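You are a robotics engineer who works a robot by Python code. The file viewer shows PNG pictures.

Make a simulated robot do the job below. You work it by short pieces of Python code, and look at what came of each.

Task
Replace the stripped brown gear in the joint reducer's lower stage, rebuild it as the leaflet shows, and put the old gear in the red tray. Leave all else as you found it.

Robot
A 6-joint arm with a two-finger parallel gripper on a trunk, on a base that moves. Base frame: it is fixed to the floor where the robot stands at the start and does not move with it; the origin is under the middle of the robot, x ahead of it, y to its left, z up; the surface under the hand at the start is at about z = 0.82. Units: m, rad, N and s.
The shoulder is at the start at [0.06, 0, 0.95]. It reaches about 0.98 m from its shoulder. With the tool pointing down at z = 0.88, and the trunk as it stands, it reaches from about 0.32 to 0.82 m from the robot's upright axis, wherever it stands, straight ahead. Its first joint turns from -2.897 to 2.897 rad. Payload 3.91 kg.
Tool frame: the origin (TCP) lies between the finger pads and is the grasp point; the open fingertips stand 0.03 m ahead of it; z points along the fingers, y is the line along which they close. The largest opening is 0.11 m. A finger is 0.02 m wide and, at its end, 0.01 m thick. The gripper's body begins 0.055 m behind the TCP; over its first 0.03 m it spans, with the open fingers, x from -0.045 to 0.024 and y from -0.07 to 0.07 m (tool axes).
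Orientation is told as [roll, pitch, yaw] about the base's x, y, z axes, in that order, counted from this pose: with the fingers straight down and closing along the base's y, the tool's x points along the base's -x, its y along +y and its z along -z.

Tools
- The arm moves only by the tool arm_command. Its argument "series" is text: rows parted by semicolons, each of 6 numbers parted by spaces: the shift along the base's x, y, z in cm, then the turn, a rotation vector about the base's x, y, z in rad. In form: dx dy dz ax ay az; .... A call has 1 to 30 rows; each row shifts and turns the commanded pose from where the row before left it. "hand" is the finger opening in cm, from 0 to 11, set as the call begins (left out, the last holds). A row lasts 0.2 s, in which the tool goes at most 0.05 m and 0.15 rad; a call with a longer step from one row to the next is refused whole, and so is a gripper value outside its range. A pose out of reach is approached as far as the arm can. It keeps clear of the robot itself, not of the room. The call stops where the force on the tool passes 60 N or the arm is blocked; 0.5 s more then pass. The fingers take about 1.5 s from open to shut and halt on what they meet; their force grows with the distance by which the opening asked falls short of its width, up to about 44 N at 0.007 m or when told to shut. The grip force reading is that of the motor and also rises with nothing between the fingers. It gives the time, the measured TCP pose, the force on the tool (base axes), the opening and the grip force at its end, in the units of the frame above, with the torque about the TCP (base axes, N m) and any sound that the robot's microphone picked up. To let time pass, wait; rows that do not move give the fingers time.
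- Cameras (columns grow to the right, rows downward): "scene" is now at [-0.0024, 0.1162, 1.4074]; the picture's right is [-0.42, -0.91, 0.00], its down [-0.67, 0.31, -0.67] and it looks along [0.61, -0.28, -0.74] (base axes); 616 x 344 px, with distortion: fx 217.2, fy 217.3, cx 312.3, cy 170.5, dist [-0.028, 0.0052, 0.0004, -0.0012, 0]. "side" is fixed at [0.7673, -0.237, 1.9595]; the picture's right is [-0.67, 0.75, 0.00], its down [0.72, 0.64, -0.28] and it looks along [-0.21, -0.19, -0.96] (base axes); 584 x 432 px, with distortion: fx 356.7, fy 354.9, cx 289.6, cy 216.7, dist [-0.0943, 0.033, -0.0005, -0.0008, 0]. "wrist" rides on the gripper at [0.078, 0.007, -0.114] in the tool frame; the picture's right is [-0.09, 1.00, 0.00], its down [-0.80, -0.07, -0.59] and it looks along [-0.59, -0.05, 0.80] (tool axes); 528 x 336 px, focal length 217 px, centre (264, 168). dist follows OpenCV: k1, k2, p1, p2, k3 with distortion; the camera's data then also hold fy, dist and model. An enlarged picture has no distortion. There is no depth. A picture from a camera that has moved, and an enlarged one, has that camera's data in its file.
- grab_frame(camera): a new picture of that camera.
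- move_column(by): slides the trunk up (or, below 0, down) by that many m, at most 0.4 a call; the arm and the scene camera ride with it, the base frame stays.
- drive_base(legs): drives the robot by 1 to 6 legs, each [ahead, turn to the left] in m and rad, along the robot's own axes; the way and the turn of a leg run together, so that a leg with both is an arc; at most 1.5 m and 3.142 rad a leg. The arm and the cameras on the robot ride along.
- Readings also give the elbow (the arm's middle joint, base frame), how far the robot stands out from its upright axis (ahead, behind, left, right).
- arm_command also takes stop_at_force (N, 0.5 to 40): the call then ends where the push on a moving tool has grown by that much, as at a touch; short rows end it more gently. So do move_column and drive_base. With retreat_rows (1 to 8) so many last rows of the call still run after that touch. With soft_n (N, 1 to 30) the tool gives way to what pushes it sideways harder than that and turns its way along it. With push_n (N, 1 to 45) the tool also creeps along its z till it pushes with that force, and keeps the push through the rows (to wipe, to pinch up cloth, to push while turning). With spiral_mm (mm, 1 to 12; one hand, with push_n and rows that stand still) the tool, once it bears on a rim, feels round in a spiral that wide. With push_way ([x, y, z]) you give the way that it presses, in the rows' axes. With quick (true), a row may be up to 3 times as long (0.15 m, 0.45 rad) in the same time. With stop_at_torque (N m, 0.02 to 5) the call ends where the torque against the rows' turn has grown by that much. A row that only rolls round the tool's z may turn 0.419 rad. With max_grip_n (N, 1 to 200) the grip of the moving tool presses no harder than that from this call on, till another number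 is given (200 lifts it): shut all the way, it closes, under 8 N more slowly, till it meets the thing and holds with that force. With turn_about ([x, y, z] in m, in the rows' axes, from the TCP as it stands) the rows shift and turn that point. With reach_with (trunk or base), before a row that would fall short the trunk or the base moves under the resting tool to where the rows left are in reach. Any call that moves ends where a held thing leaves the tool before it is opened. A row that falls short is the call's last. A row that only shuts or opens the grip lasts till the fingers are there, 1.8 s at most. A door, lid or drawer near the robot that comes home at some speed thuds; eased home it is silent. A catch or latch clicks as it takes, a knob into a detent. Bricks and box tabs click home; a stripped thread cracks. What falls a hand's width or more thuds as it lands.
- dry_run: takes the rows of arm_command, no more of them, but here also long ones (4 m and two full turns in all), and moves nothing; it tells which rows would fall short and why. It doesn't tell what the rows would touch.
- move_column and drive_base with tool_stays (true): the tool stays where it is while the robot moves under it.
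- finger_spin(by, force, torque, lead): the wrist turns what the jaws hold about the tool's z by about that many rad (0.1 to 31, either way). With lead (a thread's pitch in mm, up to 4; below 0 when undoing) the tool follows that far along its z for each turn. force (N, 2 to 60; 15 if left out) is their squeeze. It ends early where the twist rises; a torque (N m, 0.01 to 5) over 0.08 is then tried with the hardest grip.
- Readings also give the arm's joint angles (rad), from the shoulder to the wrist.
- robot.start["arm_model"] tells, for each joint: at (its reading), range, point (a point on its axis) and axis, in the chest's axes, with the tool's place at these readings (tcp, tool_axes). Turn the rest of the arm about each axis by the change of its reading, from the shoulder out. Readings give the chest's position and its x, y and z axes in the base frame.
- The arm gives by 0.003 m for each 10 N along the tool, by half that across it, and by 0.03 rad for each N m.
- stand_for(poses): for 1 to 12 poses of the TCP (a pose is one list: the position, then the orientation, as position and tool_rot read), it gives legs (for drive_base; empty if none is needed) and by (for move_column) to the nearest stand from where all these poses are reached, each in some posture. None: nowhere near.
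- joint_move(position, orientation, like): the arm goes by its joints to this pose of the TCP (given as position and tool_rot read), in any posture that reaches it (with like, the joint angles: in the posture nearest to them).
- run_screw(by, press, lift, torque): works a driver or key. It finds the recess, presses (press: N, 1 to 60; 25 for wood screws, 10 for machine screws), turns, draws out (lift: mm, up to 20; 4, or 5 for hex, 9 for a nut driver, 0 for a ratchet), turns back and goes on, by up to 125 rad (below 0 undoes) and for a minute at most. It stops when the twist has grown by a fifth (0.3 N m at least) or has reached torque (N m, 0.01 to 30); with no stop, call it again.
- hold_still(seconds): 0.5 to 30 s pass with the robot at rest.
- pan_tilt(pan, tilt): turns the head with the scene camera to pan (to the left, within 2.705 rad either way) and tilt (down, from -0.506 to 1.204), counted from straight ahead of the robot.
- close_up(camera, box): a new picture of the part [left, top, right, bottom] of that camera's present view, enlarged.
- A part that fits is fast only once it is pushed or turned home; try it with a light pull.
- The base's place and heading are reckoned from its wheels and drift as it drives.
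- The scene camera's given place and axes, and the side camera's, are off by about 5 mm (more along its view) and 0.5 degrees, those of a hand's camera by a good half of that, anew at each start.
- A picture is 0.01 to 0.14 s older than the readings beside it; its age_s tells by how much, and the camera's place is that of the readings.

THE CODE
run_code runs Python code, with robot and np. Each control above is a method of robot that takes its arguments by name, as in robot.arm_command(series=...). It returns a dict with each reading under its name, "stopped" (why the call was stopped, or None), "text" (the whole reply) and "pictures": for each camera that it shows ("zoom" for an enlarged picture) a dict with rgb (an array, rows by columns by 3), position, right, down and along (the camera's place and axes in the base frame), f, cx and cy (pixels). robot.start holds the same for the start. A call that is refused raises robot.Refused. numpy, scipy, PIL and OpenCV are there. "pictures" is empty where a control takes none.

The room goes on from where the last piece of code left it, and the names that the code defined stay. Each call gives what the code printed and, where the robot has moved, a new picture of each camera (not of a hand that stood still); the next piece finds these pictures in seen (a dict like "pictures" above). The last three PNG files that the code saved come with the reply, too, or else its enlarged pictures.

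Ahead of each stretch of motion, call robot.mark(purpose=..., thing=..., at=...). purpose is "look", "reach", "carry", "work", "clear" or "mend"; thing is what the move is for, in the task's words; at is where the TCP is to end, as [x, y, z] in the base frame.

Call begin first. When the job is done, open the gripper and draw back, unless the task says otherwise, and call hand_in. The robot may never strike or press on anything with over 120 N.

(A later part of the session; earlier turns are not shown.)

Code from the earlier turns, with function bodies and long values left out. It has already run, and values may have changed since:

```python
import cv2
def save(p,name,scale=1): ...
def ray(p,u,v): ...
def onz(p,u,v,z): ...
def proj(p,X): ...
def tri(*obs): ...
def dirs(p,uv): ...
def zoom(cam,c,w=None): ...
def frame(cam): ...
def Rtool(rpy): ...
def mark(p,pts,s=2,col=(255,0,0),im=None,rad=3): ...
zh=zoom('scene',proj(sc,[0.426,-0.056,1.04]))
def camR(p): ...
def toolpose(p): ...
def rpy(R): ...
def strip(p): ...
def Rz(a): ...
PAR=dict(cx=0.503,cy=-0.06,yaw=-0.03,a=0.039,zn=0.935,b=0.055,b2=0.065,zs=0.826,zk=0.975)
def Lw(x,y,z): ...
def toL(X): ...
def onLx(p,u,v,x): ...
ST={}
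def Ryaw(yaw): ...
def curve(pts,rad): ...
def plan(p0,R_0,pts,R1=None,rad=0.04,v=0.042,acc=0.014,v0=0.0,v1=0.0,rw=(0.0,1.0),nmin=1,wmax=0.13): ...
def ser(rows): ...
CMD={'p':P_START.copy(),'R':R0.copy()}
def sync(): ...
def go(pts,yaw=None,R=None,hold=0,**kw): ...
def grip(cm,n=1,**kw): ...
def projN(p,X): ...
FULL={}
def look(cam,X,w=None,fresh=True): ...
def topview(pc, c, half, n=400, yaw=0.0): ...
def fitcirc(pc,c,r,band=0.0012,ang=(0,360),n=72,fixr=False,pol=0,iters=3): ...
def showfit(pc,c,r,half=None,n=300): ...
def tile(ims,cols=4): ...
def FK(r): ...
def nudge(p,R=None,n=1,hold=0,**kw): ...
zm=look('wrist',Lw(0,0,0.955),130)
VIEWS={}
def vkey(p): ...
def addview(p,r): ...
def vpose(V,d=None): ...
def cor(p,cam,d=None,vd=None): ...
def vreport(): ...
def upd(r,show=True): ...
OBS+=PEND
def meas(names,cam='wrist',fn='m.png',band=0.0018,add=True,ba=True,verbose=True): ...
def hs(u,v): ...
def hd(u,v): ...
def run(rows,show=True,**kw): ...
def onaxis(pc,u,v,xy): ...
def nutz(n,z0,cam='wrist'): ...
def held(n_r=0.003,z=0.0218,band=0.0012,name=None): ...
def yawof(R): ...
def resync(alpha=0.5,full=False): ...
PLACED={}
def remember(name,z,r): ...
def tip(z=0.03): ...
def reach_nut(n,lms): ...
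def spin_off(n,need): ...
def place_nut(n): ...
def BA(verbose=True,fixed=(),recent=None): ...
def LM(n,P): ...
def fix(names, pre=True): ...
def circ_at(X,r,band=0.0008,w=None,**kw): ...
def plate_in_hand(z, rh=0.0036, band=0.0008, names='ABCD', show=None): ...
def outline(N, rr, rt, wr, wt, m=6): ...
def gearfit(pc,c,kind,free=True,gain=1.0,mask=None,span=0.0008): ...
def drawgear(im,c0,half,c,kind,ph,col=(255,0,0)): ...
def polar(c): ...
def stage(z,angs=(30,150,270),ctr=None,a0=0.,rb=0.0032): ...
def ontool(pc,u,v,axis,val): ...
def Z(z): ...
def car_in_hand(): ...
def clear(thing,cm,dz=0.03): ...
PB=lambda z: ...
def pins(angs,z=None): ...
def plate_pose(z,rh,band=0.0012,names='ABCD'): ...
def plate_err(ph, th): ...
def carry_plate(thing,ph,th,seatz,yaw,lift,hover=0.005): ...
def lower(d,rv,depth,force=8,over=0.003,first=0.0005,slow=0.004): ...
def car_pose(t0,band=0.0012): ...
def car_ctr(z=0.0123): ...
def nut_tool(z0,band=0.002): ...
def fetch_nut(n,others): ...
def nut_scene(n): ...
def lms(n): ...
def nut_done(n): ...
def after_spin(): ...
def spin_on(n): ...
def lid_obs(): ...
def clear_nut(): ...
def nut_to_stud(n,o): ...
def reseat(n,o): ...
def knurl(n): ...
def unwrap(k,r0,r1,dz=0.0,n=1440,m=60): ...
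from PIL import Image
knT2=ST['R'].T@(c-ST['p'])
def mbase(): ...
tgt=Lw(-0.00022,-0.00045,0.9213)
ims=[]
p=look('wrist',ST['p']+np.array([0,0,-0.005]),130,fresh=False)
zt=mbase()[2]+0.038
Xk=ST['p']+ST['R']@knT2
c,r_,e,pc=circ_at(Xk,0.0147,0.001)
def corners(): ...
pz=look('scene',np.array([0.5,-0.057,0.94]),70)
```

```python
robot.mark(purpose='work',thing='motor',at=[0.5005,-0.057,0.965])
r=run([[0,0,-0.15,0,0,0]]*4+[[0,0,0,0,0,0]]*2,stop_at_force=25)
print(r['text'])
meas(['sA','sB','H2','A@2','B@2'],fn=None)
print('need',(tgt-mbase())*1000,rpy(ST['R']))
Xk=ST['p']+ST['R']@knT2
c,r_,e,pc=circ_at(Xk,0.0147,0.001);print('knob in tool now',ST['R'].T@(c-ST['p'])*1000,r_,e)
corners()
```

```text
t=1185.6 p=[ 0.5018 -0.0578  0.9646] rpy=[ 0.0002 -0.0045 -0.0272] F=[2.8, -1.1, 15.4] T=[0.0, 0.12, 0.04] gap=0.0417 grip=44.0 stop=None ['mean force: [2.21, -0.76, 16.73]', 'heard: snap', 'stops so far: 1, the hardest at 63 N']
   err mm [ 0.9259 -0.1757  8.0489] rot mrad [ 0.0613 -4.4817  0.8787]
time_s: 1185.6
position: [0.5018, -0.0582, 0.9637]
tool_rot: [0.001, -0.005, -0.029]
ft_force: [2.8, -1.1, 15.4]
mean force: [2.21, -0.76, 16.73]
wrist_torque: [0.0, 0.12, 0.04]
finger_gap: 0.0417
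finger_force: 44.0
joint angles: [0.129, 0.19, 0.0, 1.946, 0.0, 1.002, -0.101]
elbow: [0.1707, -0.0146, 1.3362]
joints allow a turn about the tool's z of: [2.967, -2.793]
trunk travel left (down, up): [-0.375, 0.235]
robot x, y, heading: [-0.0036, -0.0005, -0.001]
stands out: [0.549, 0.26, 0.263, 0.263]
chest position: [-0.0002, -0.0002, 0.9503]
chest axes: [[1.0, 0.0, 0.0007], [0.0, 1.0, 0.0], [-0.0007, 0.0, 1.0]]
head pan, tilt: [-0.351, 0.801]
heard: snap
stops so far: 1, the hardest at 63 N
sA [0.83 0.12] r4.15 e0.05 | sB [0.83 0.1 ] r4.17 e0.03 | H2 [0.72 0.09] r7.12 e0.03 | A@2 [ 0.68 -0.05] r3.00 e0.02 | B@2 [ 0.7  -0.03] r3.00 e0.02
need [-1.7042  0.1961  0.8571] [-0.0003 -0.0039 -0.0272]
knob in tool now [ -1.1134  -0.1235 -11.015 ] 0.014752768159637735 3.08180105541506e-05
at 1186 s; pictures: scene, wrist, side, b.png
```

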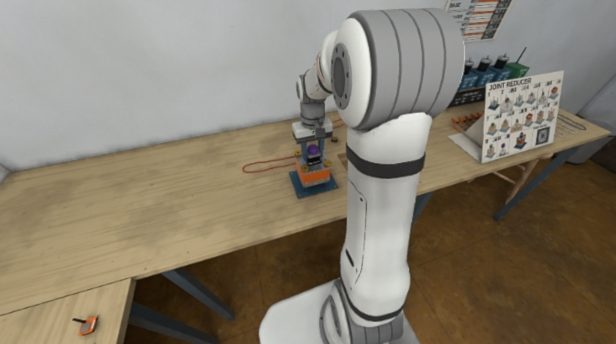

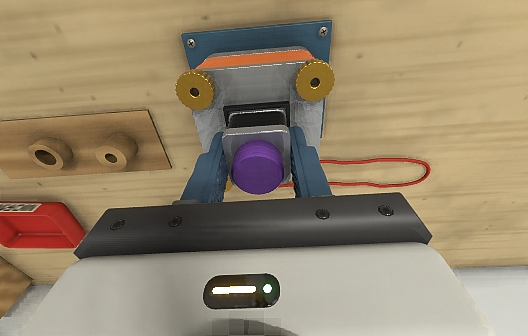

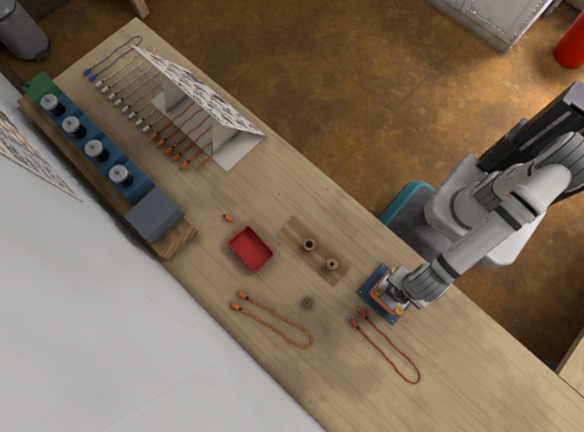

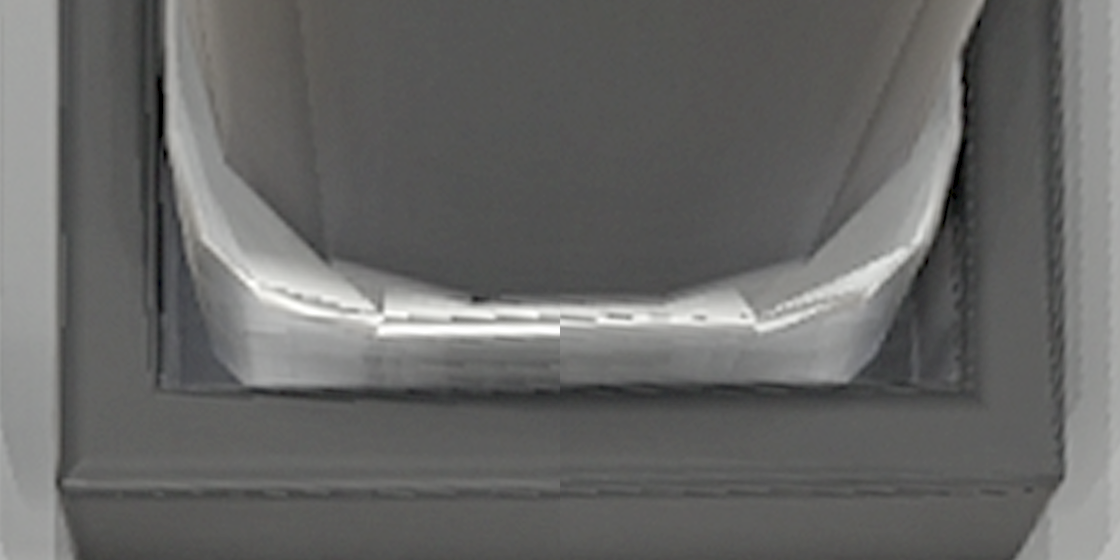

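```python
r=run([[0.02,0,0.35,0,0,0],[0.02,0,0.35,0,0,0],[0,0,0,0,0,0],[0,0,0,0,0,0]])
z0=r['position'][2]
r=run([[0,0,0.1,0,0,0]]*3+[[0,0,0,0,0,0]]*2,stop_at_force=8)
print(r['text'].split('\n')[:6])
meas(['sA','sB','H2','A@2','B@2'],fn=None)
print('need',(tgt-mbase())*1000,rpy(ST['R']))
corners()
```

```text
t=1186.5 p=[ 0.5018 -0.0577  0.9644] rpy=[ 0.0002 -0.0043 -0.0272] F=[1.9, -1.4, 0.9] T=[0.02, -0.06, 0.05] gap=0.0417 grip=43.6 stop=None ['mean force: [2.05, -0.59, 0.12]', 'stops so far: 1, the hardest at 63 N']
   err mm [ 0.5239 -0.1417  0.7601] rot mrad [ 0.0681 -4.2648  0.8781]
t=1187.7 p=[ 0.5017 -0.0577  0.9641] rpy=[ 0.0002 -0.0037 -0.0272] F=[2.1, -1.6, -7.1] T=[-0.03, -0.14, 0.07] gap=0.0417 grip=43.8 stop=None ['mean force: [2.45, -1.39, -7.27]', 'stops so far: 1, the hardest at 63 N']
   err mm [ 0.41   -0.1096 -2.5151] rot mrad [ 0.1245 -3.7024  0.8761]
['time_s: 1187.7', 'position: [0.5018, -0.0582, 0.9637]', 'tool_rot: [0.001, -0.005, -0.029]', 'ft_force: [2.1, -1.6, -7.1]', 'mean force: [2.45, -1.39, -7.27]', 'wrist_torque: [-0.03, -0.14, 0.07]']
sA [0.59 0.35] r4.14 e0.04 | sB [0.58 0.04] r4.17 e0.04 | H2 [0.2  0.69] r7.09 e0.04 | A@2 [0.37 0.22] r2.98 e0.02 | B@2 [ 0.38 -0.07] r2.99 e0.02
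need [-1.7286  0.1972  0.9497] [-0.0004 -0.0033 -0.0272]
at 1188 s; pictures: scene, wrist, side, b.png
```

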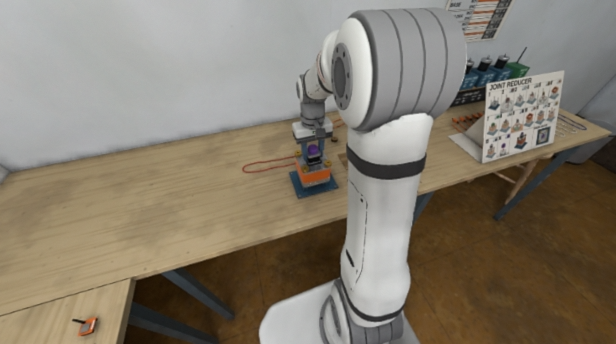

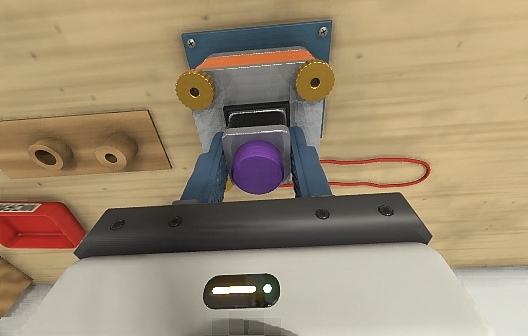

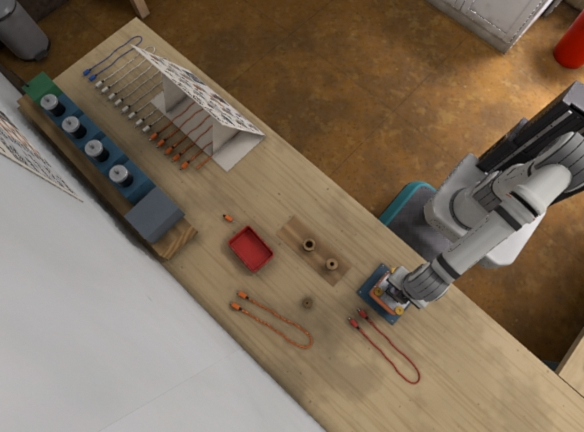

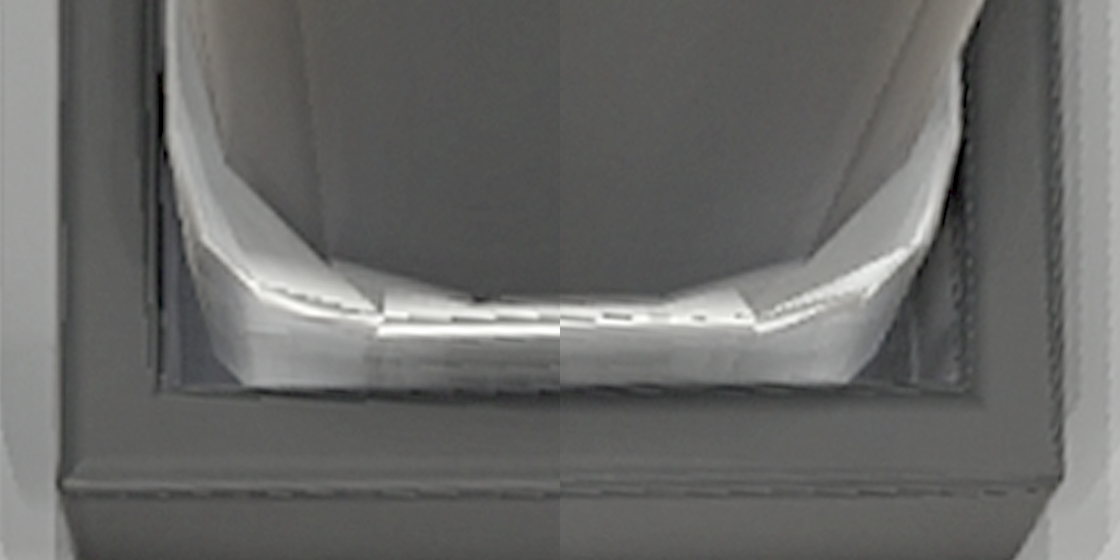

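```python
import os,glob
print(os.getcwd());fs=sorted(glob.glob('*.png'),key=os.path.getmtime);print(len(fs),fs[:60])
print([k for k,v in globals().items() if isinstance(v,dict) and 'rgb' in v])
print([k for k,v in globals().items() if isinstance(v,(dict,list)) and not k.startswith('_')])
print([(o[0],o[2],o[3]) for o in OBS if isinstance(o[2],str) and o[2].startswith('k')])
```

```text
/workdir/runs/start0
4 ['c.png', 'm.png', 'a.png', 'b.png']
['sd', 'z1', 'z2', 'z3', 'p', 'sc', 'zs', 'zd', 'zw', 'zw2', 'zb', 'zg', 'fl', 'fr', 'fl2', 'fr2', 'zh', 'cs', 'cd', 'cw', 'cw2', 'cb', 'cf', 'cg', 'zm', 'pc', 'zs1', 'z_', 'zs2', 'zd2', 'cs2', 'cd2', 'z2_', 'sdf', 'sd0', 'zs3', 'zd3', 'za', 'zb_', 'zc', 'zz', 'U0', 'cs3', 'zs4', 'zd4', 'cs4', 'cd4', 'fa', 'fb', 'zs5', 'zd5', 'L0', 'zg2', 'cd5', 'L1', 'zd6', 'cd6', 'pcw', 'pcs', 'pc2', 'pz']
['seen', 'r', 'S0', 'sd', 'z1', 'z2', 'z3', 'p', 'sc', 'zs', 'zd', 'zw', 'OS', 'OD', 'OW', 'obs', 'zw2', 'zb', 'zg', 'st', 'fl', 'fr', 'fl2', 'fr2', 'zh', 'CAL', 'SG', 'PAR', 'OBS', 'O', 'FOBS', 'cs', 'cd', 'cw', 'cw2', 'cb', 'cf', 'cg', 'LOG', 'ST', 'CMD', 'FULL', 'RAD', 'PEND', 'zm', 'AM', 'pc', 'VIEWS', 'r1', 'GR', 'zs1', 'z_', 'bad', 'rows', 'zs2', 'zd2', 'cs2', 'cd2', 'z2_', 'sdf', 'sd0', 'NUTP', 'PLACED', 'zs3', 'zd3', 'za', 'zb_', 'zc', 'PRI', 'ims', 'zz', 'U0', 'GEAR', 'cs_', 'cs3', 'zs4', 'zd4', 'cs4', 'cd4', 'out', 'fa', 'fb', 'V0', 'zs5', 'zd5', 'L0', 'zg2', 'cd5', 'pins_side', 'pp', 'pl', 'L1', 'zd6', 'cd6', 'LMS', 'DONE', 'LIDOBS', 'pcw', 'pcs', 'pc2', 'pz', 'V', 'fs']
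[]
at 1188 s; pictures: none, as the robot has not moved
```

```python
from PIL import ImageDraw
names=['z1','z2','z3','zs','zd','zw','zw2','zb','zg','zh','zm','zs1','zs2','zd2','za','zb_','zc','zz']
T=Image.new('RGB',(6*260,3*200))
for i,n in enumerate(names):
    im=Image.fromarray(np.asarray(globals()[n]['rgb']).astype(np.uint8));im.thumbnail((260,200));ImageDraw.Draw(im).text((3,3),n,fill=(255,255,0));T.paste(im,((i%6)*260,(i//6)*200))
T.save('a.png')
```

```text
at 1188 s; pictures: a.png
```

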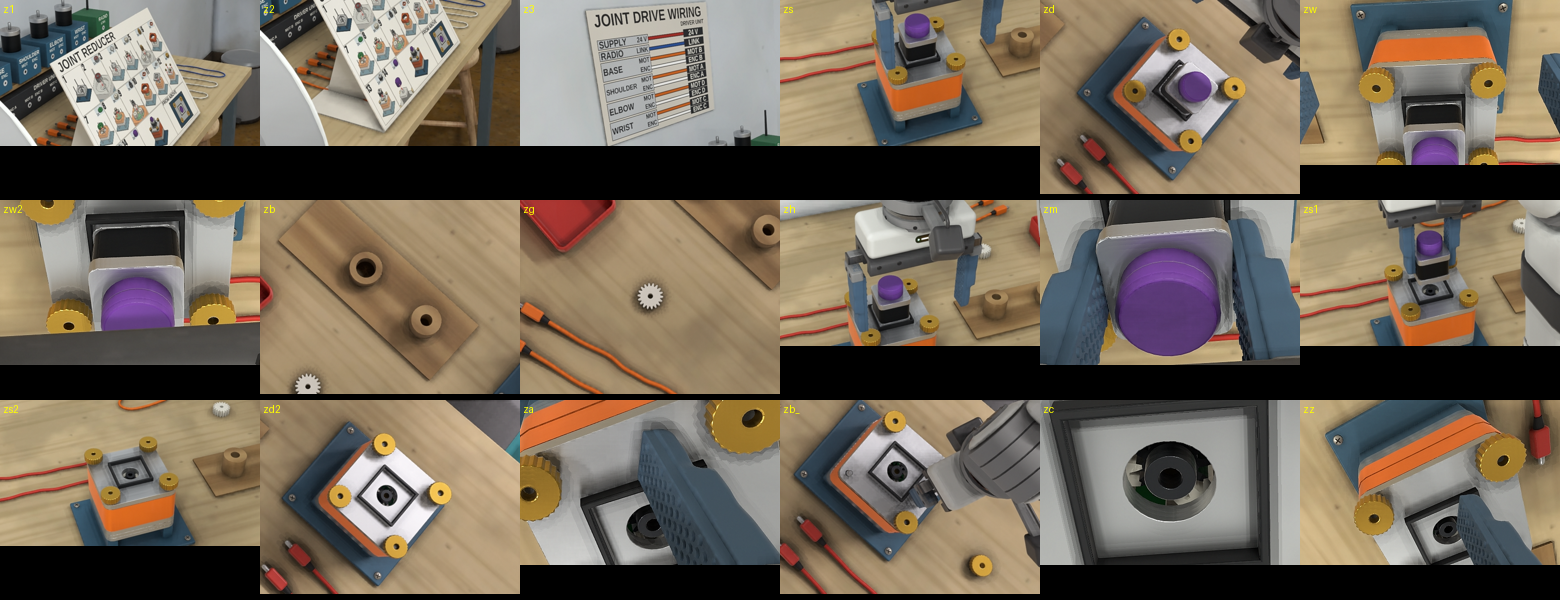

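```python
def vplane(pc,c,half=0.04,n=640):
    o=np.array(pc['position']);d=np.array(c)-o;d[2]=0;d/=np.linalg.norm(d);u=np.array([d[1],-d[0],0])
    t=(np.arange(n)+0.5)/n*2*half-half
    gz,gu=np.meshgrid(-t,t,indexing='ij')
    X=np.array(c)+gu[...,None]*u+gz[...,None]*np.array([0,0,1.])
    uv=projN(pc,X).astype(np.float32)
    return cv2.remap(pc['rgb'],uv[...,0],uv[...,1],cv2.INTER_CUBIC)
Cc=Lw(0,0,0.945)
now=look('scene',Cc,57)
a=vplane(cor(zh,'scene'),Cc,0.055,700);b=vplane(cor(now,'scene'),Cc,0.055,700)
print(zh['position'],now['position'])
Image.fromarray(np.hstack([a,b])).save('a.png')
# wrist: first grip vs now, both in the base frame at the motor's top plate
FULL['wrist']=frame('wrist');pn=cor(look('wrist',ST['p']+np.array([0,0,0.0]),130,fresh=False),'wrist')
a=topview(cor(zm,'wrist'),Lw(0.003,0,0.9595),0.028,700,yaw=PAR['yaw']);b=topview(pn,Lw(0.003,0,0.9595),0.028,700,yaw=PAR['yaw'])
Image.fromarray(np.hstack([a,b])).save('b.png')
```

```text
[0.0016 0.1215 1.4101] [0.0026 0.1213 1.41  ]
at 1188 s; pictures: a.png, b.png
```

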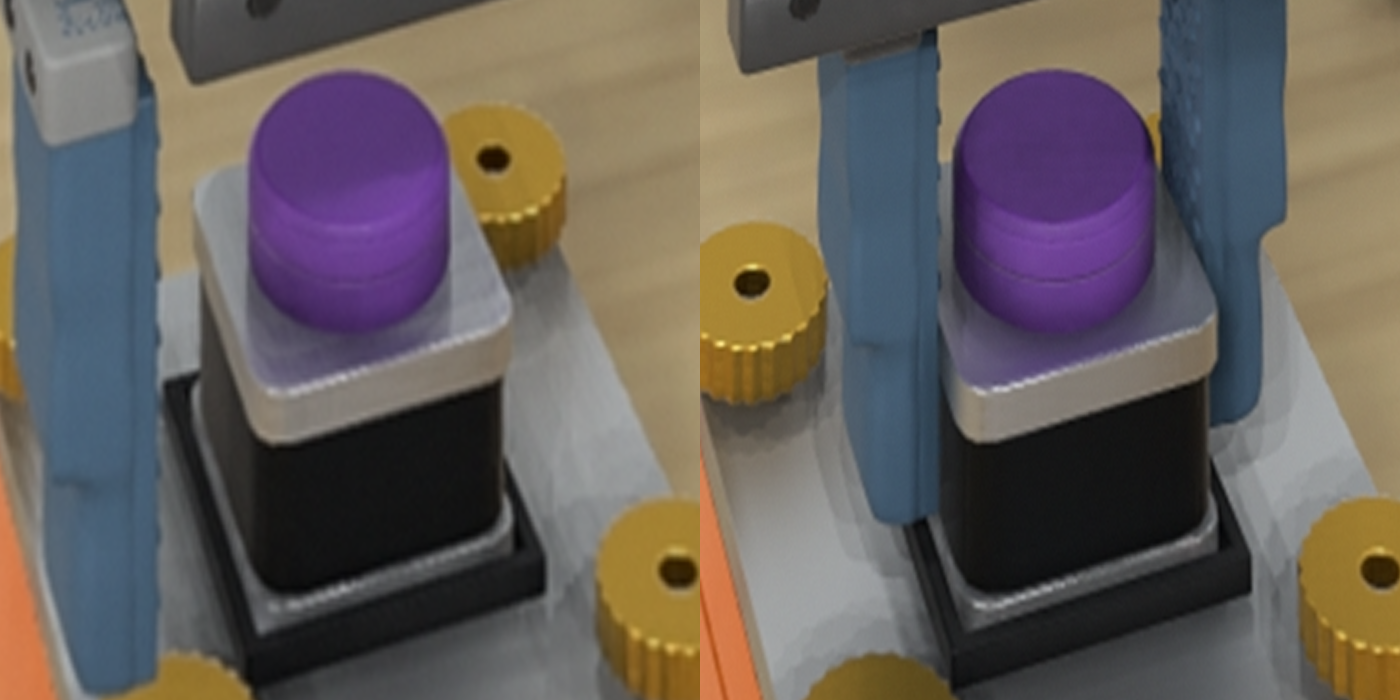

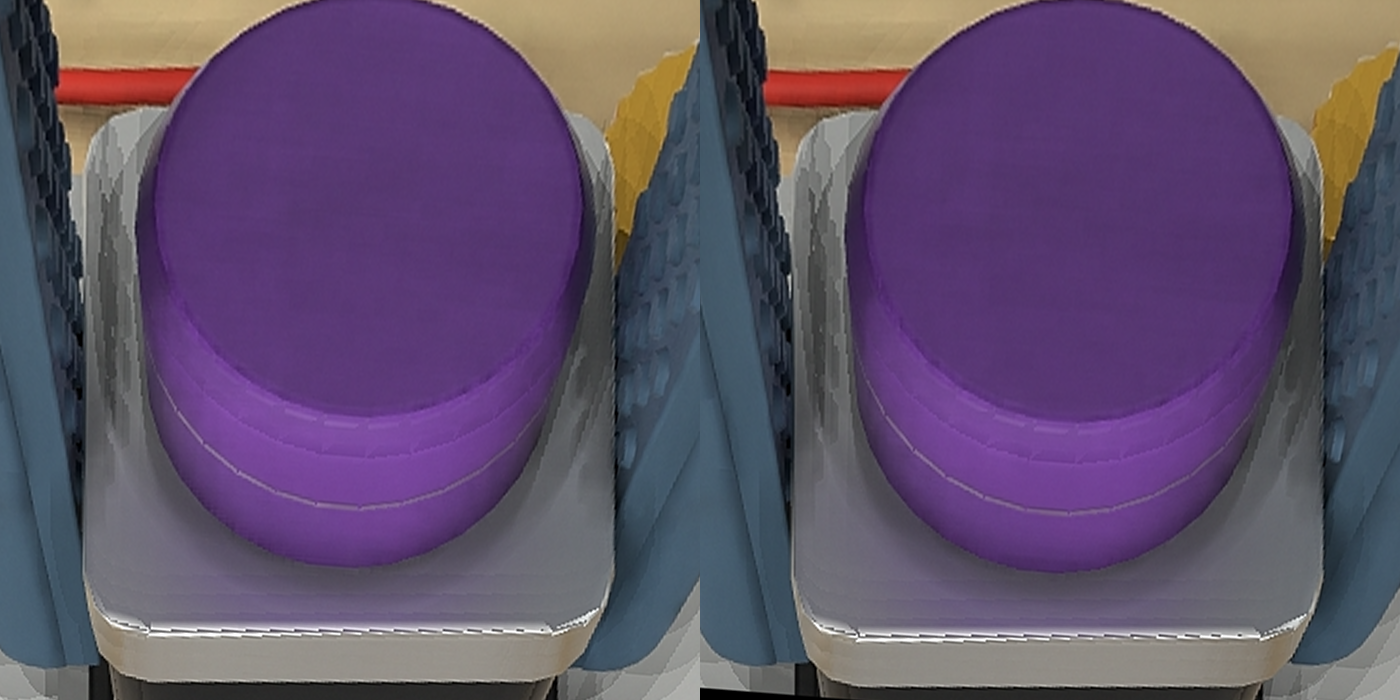

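```python
Xo=np.array(PLACED['old'])
ps=cor(look('side',Xo,60),'side')
a=topview(ps,Xo,0.025,500)
psc=cor(look('scene',Xo,57),'scene')
b=topview(psc,Xo,0.025,500)
Image.fromarray(np.hstack([a,b])).save('a.png')
pt=cor(look('side',np.array([0.68,-0.48,0.835]),110),'side')
pw=cor(look('wrist',np.array([0.66,-0.44,0.835]),130,fresh=False),'wrist')
Ct=np.array([0.68,-0.48,0.85])
Image.fromarray(np.hstack([topview(pt,Ct,0.1,600),topview(pw,Ct,0.1,600)])).save('b.png')
```

```text
at 1188 s; pictures: a.png, b.png
```

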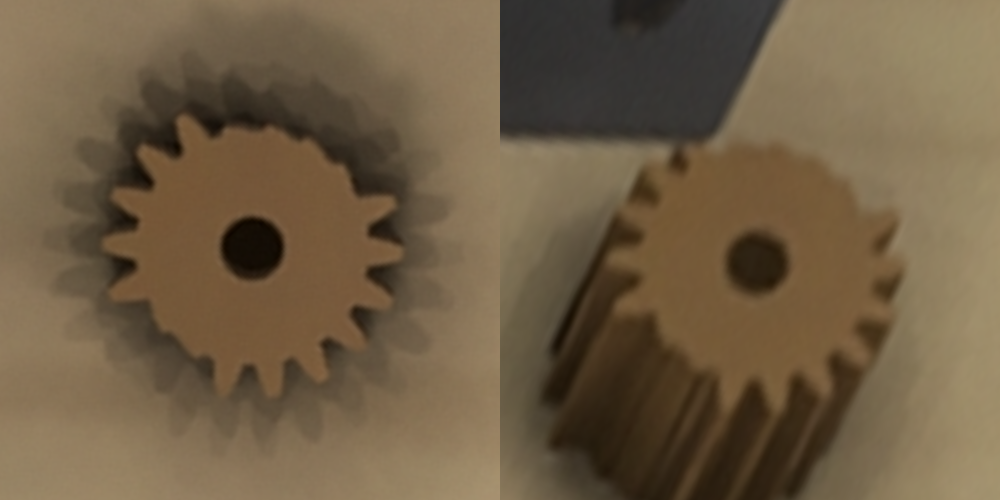

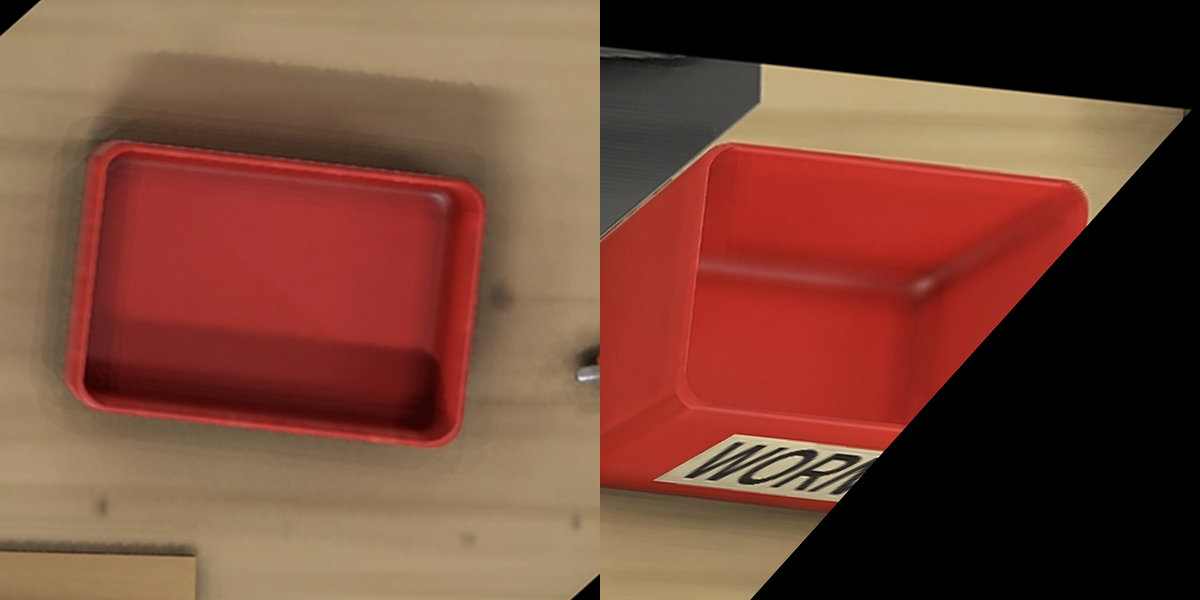

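```python
robot.mark(purpose='clear',thing='motor',at=[0.502,-0.058,1.03])
run([[0.05,-0.02,-0.25,0,0,0],[0,0,0,0,0,0]],show=True)
r=run([[0,0,0,0,0,0]],hand=5.6)
resync(0.4);p=CMD['p'].copy()
robot.mark(purpose='reach',thing='old brown gear',at=[0.690,-0.2277,0.853])
g=np.array([0.6900,-0.2277])
go([[p[0],p[1],1.035],[p[0]+0.06,p[1]-0.055,1.03],[g[0],g[1],0.93],[g[0],g[1],0.875]],yaw=PAR['yaw'],rad=0.03)
FULL['wrist']=frame('wrist')
c,r_,e,pc=circ_at(np.array([0.6902,-0.2277,0.8312]),0.0031,0.0018);print('gear bore',c,r_,e,'hand',ST['p'])
pz=look('scene',Cc,70);save(pz,'a.png',1.5)
```

```text
t=1188.2 p=[ 0.5017 -0.0577  0.9643] rpy=[ 0.0003 -0.0035 -0.0272] F=[-1.2, 0.3, -3.1] T=[-0.02, -0.13, 0.01] gap=0.0417 grip=43.7 stop=None ['stops so far: 1, the hardest at 63 N']
   err mm [-0.0503  0.0963  0.1884] rot mrad [ 0.1669 -3.4987  0.8711]
t=1188.8 p=[ 0.5019 -0.0577  0.9643] rpy=[ 0.0002 -0.0043 -0.0271] F=[-0.4, -1.1, -0.4] T=[-0.01, 0.04, 0.0] gap=0.0555 grip=0.0 stop=None ['mean force: [-0.42, -0.07, -0.77]', 'stops so far: 1, the hardest at 63 N']
   err mm [0.0754 0.0956 0.1565] rot mrad [ 0.0497 -4.3218  1.0074]
t=1191.9 p=[ 0.6896 -0.2272  0.8747] rpy=[-0.0005 -0.0026 -0.0278] F=[-0.2, -0.1, 0.3] T=[0.0, -0.03, 0.05] gap=0.0555 grip=0.0 stop=None ['stops so far: 1, the hardest at 63 N']
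   err mm [-0.3596  0.5493 -0.3455] rot mrad [-0.5325 -2.5585  0.2865]
gear bore [ 0.6902 -0.2269  0.8312] 0.002814689264391588 0.00024304770717409156 hand [ 0.6896 -0.2272  0.8747]
at 1192 s; pictures: scene, wrist, side, a.png
```

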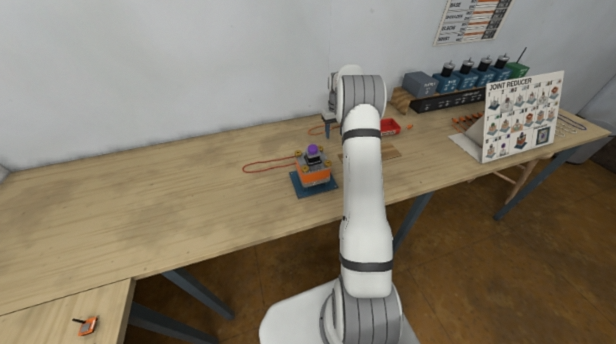

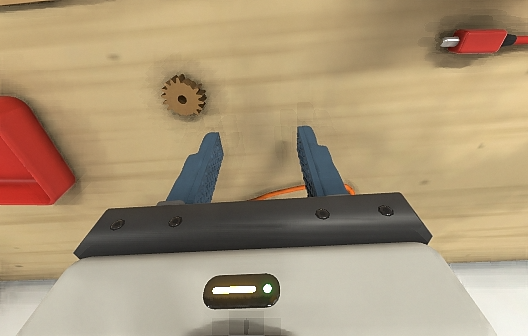

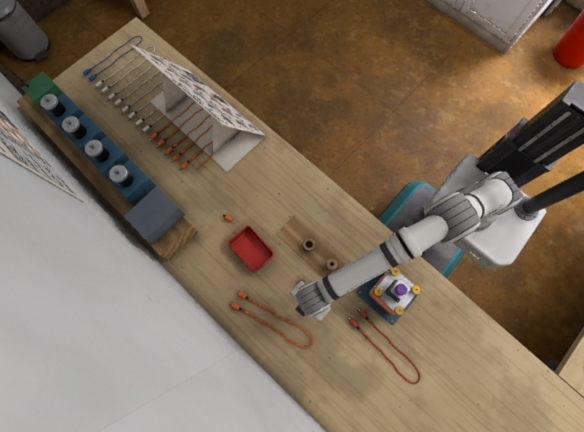

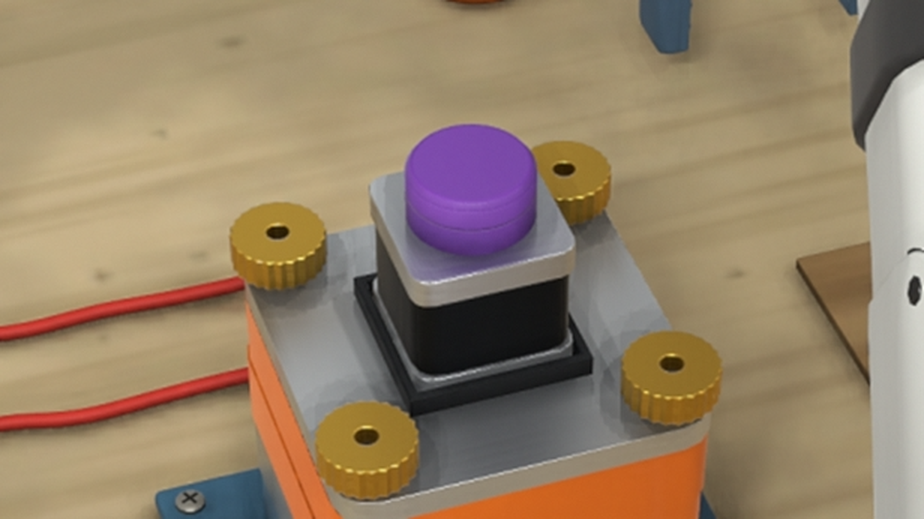

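```python
print(ST['r']['text'])
pw=cor(FULL['wrist'],'wrist')
o,d=ray(pw,182,98);G=o+d*(0.8312-o[2])/d[2];print('gear from wrist',G)
pz=look('wrist',G,90,fresh=False);save(pz,'a.png',1.5)
c,r_,e,pc=circ_at(G,0.0031,0.0018);print('gear bore',c,r_,e)
pz=look('side',np.array([0.67,-0.25,0.83]),110);save(pz,'b.png',1.5)
pz=look('scene',np.array([0.67,-0.25,0.83]),90);save(pz,'c.png',1.5)
print(proj(cor(FULL['side'],'side'),Xo),proj(cor(FULL['side'],'side'),G),proj(cor(FULL['scene'],'scene'),Xo),proj(cor(FULL['scene'],'scene'),G))
```

```text
time_s: 1191.9
position: [0.6894, -0.2266, 0.8757]
tool_rot: [0.001, -0.003, -0.029]
ft_force: [-0.2, -0.1, 0.3]
wrist_torque: [0.0, -0.03, 0.05]
finger_gap: 0.0555
finger_force: 0.0
joint angles: [0.346, 0.812, 0.0, 1.185, 0.0, 1.143, -0.318]
elbow: [0.3586, -0.1089, 1.1953]
joints allow a turn about the tool's z of: [3.316, -2.618]
trunk travel left (down, up): [-0.375, 0.235]
robot x, y, heading: [-0.0036, -0.0005, -0.001]
stands out: [0.741, 0.26, 0.263, 0.283]
chest position: [0.0003, -0.0001, 0.9494]
chest axes: [[1.0, 0.0, -0.0001], [0.0, 1.0, 0.0], [0.0001, 0.0, 1.0]]
head pan, tilt: [-0.351, 0.801]
stops so far: 1, the hardest at 63 N
gear from wrist [ 0.6559 -0.2793  0.8312]
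gear bore [ 0.657  -0.2796  0.8312] 0.0032107721898027557 1.8430302560671014e-05
[307.3567 302.9216] [302.0263 283.4668] [334.0777 138.1552] [348.1993 140.1568]
at 1192 s; pictures: a.png, b.png, c.png
```

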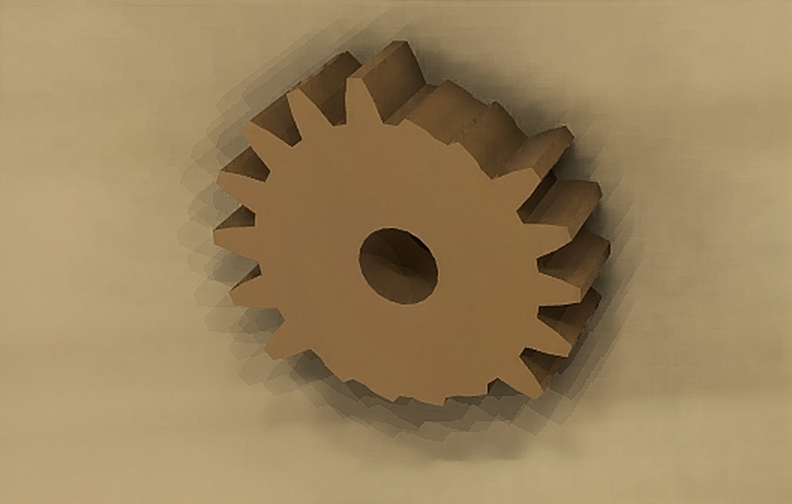

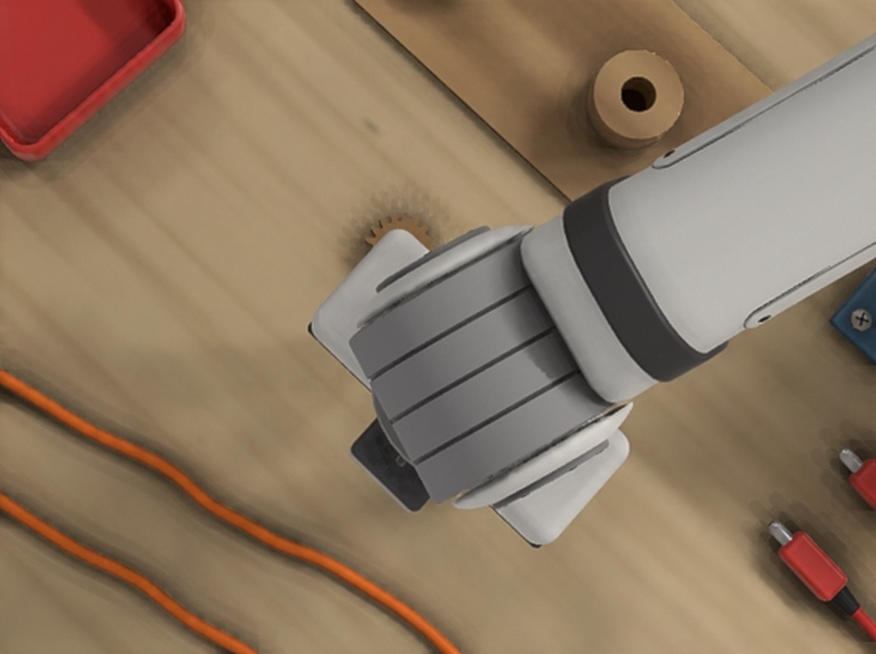

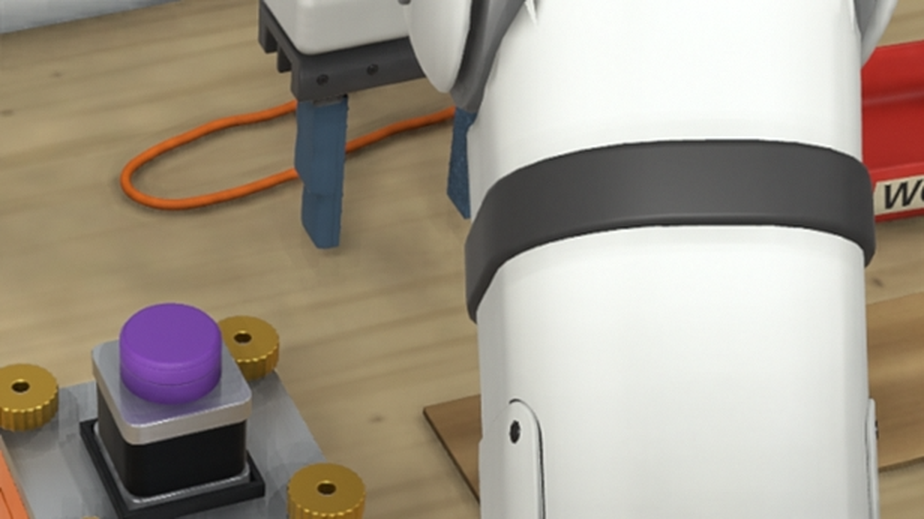

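```python
G=c.copy()
a=topview(pc,G,0.02,500)
pt=cor(look('side',np.array([0.68,-0.48,0.835]),110),'side')
Image.fromarray(np.hstack([a,topview(pt,Ct,0.1,500)])).save('a.png')
s0=robot.start['pictures']['side']['rgb'].astype(float);s1=FULL['side']['rgb'].astype(float)
df=np.abs(cv2.GaussianBlur(s0,(0,0),1)-cv2.GaussianBlur(s1,(0,0),1)).max(-1)
Image.fromarray(np.hstack([s0.astype(np.uint8),s1.astype(np.uint8),np.dstack([np.clip(df*4,0,255).astype(np.uint8)]*3)])).save('b.png')
```

```text
at 1192 s; pictures: a.png, b.png
```

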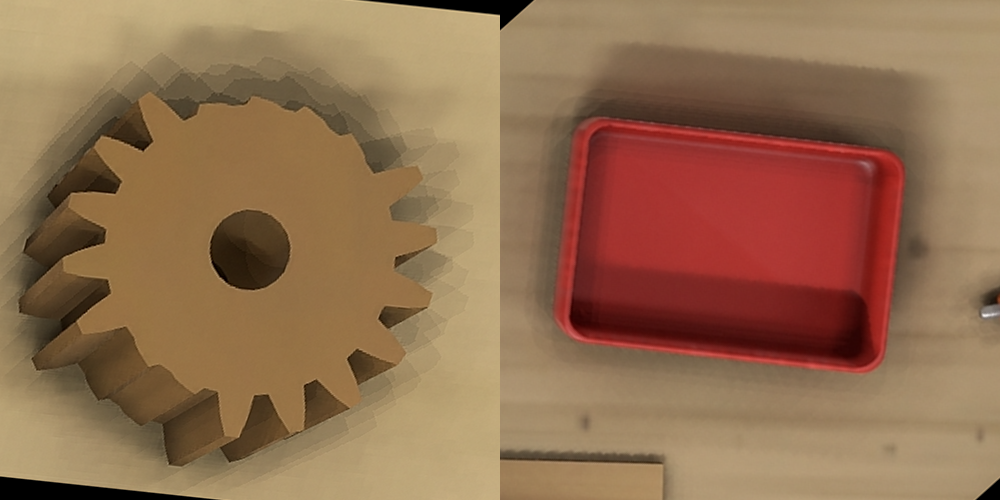

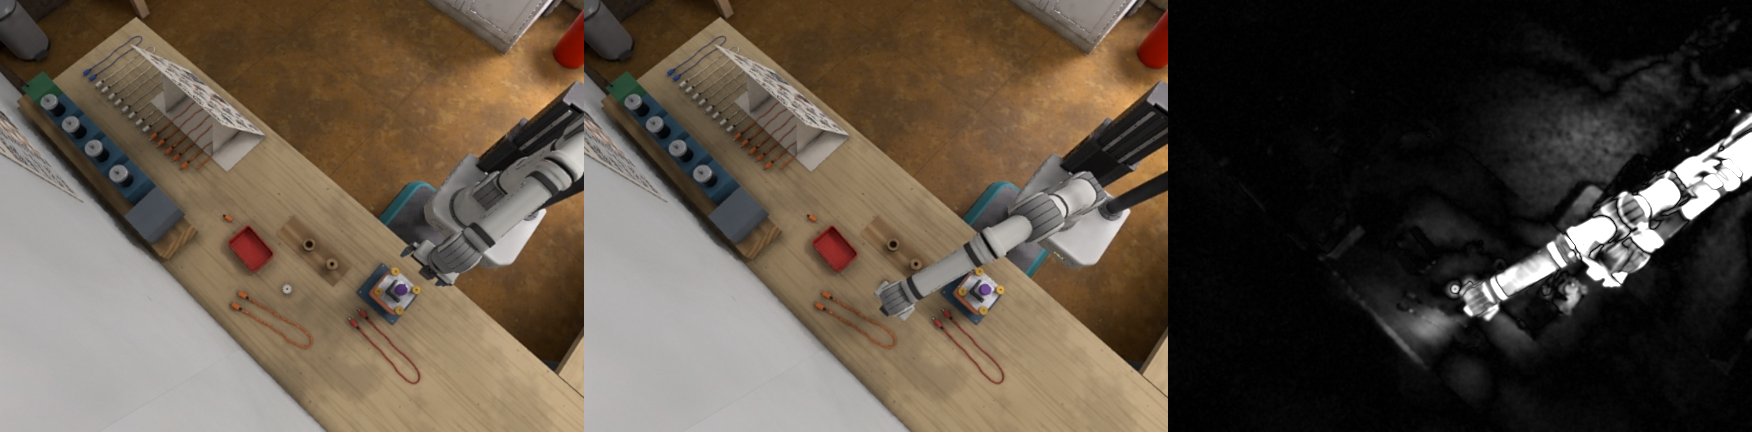

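```python
robot.mark(purpose='reach',thing='old brown gear',at=[round(G[0],4),round(G[1],4),0.853])
resync(0.4)
go([[G[0],G[1],0.879],[G[0],G[1],0.8535]],yaw=PAR['yaw'],rad=0.012,v=0.025,acc=0.008,hand=4.6)
FULL['wrist']=frame('wrist')
c,r_,e,pc=circ_at(G,0.0032,0.0018);print('gear bore',c,r_,e,'hand',ST['p'],'tip',tip())
```

```text
t=1193.8 p=[ 0.6566 -0.2797  0.8524] rpy=[-0.0006 -0.0018 -0.0274] F=[0.9, 0.0, -0.1] T=[-0.01, -0.01, 0.03] gap=0.0457 grip=0.1 stop=None ['stops so far: 1, the hardest at 63 N']
   err mm [-0.4586 -0.168  -1.0993] rot mrad [-0.699  -1.783   0.6739]
gear bore [ 0.6573 -0.2803  0.8312] 0.002986279222866397 0.00025446386605534064 hand [ 0.6566 -0.2797  0.8524] tip [ 0.6566 -0.2797  0.8224]
at 1194 s; pictures: scene, wrist, side, 1539_zoom.png
```

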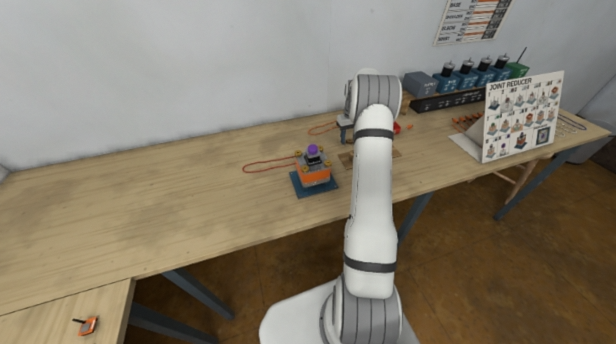

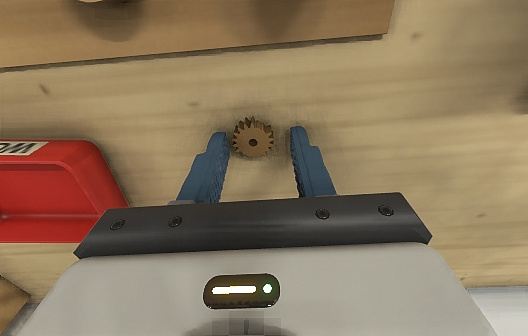

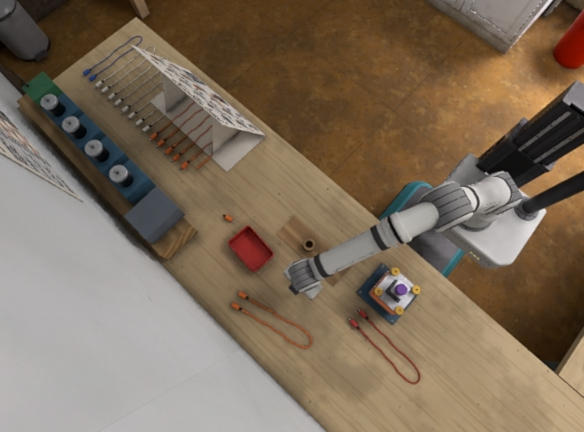

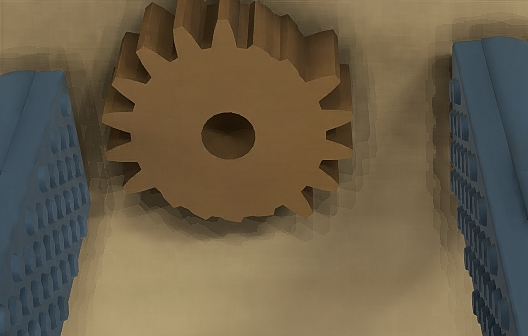

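```python
FULL['wrist']=frame('wrist')
pw=cor(FULL['wrist'],'wrist')
o,d=ray(pw,253,142.5);G2=o+d*(0.8312-o[2])/d[2]
c,r_,e,pc=circ_at(G2,0.0032,0.0015);G2=c.copy();print('gear bore',c,r_,e,'hand',ST['p'],'diff mm',(c-ST['p'])*1000)
Image.fromarray(topview(pc,G2,0.02,500)).save('a.png')
```

```text
gear bore [ 0.6523 -0.2832  0.8312] 0.003180953164539669 1.7708300626037045e-05 hand [ 0.6566 -0.2797  0.8524] diff mm [ -4.2844  -3.5252 -21.2007]
at 1194 s; pictures: a.png
```

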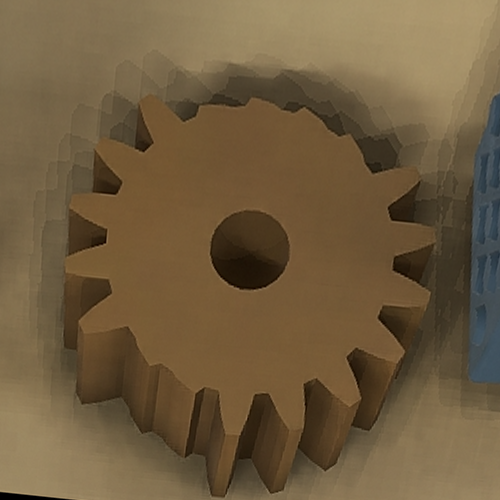

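```python
d=(G2-ST['p'])*100
r=run([[d[0],d[1],0.03,0,0,0],[0,0,0,0,0,0],[0,0,0,0,0,0]],hand=0,max_grip_n=15)
Xg=np.array([ST['p'][0],ST['p'][1],0.8312])
c,r_,e,pc=circ_at(Xg,0.0032,0.002);print('gear bore',c,r_,e,'diff mm',(c-ST['p'])*1000)
```

```text
t=1194.9 p=[ 0.6527 -0.284   0.8527] rpy=[-0.0011 -0.0022 -0.027 ] F=[-0.3, 0.2, -0.2] T=[-0.01, -0.01, 0.04] gap=0.0335 grip=0.0 stop=None ['mean force: [0.12, -0.1, 0.01]', 'stops so far: 1, the hardest at 63 N']
   err mm [-0.0769 -0.9291 -1.0527] rot mrad [-1.1643 -2.1821  1.1083]
Traceback (most recent call last):
  File "code121", line 4, in <module>
    c,r_,e,pc=circ_at(Xg,0.0032,0.002);print('gear bore',c,r_,e,'diff mm',(c-ST['p'])*1000)
              ~~~~~~~^^^^^^^^^^^^^^^^^
  File "code39", line 21, in circ_at
    p=look('wrist',X,w,fresh=False);pc=cor(p,'wrist');c,r_,e=fitcirc(pc,X,r,band=band,**kw);return c,r_,e,pc
                                       ~~~^^^^^^^^^^^
  File "code18", line 21, in cor
    t,Rt=vpose(VIEWS[vkey(p)],vd);R=Rt@Rm;o=t+Rt@pm
               ~~~~~^^^^^^^^^
KeyError: (np.float64(0.5745), np.float64(-0.2746), np.float64(0.9672), np.float64(0.5926), np.float64(-0.07), np.float64(-0.8025))
at 1195 s; pictures: scene, wrist, side, 1545_zoom.png
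```

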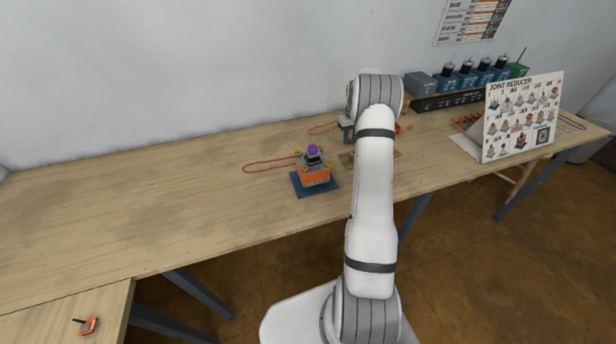

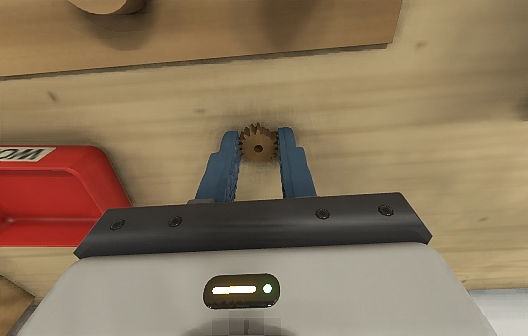

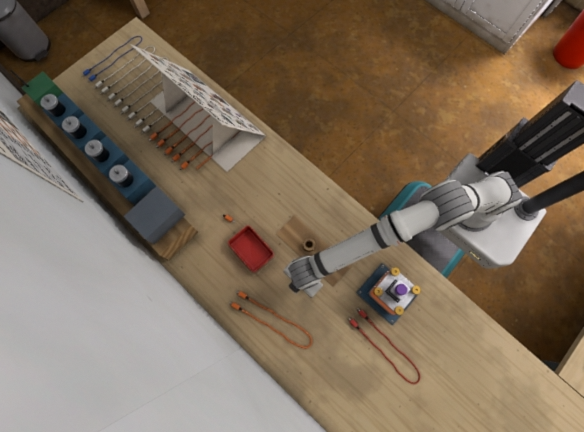

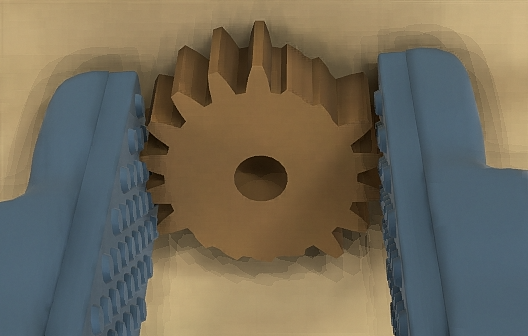

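```python
r=run([[0,0,0,0,0,0]])
assert 0.024<r['finger_gap']<0.032 and r['finger_force']>8,(r['finger_gap'],r['finger_force'])
Tc=np.array([0.682,-0.470])
robot.mark(purpose='carry',thing='old brown gear',at=[Tc[0],Tc[1],0.856])
resync(0.4);p=CMD['p'].copy()
go([[p[0],p[1],0.915],[Tc[0],Tc[1],0.915],[Tc[0],Tc[1],0.868]],yaw=-0.10,rad=0.025,v=0.035,acc=0.012)
pz=look('wrist',ST['p']+np.array([0,0,-0.03]),220);save(pz,'a.png',1.5)
```

```text
t=1195.9 p=[ 0.6533 -0.2838  0.8527] rpy=[-0.0018 -0.002  -0.0266] F=[-0.2, 0.1, 0.7] T=[0.0, 0.03, -0.02] gap=0.0253 grip=12.8 stop=None ['mean force: [0.0, -0.01, 0.9]', 'stops so far: 1, the hardest at 63 N']
   err mm [ 0.5366 -0.6998 -1.1203] rot mrad [-1.8321 -1.9409  1.4575]
t=1198.0 p=[ 0.6761 -0.437   0.9134] rpy=[ 0.0029  0.0037 -0.0777] F=[-0.4, -0.6, -1.2] T=[-0.01, 0.02, 0.02] gap=0.0253 grip=12.4 stop=None ['out of reach, approached as far as the arm can: row 8 (row 8: the arm is stretched; short by 0.018 m and 0.0 rad)', 'stops so far: 1, the hardest at 63 N']
   err mm [-5.9344 32.9551 45.3849] rot mrad [ 3.2554  3.4385 22.2667]
at 1198 s; pictures: scene, wrist, side, a.png
```

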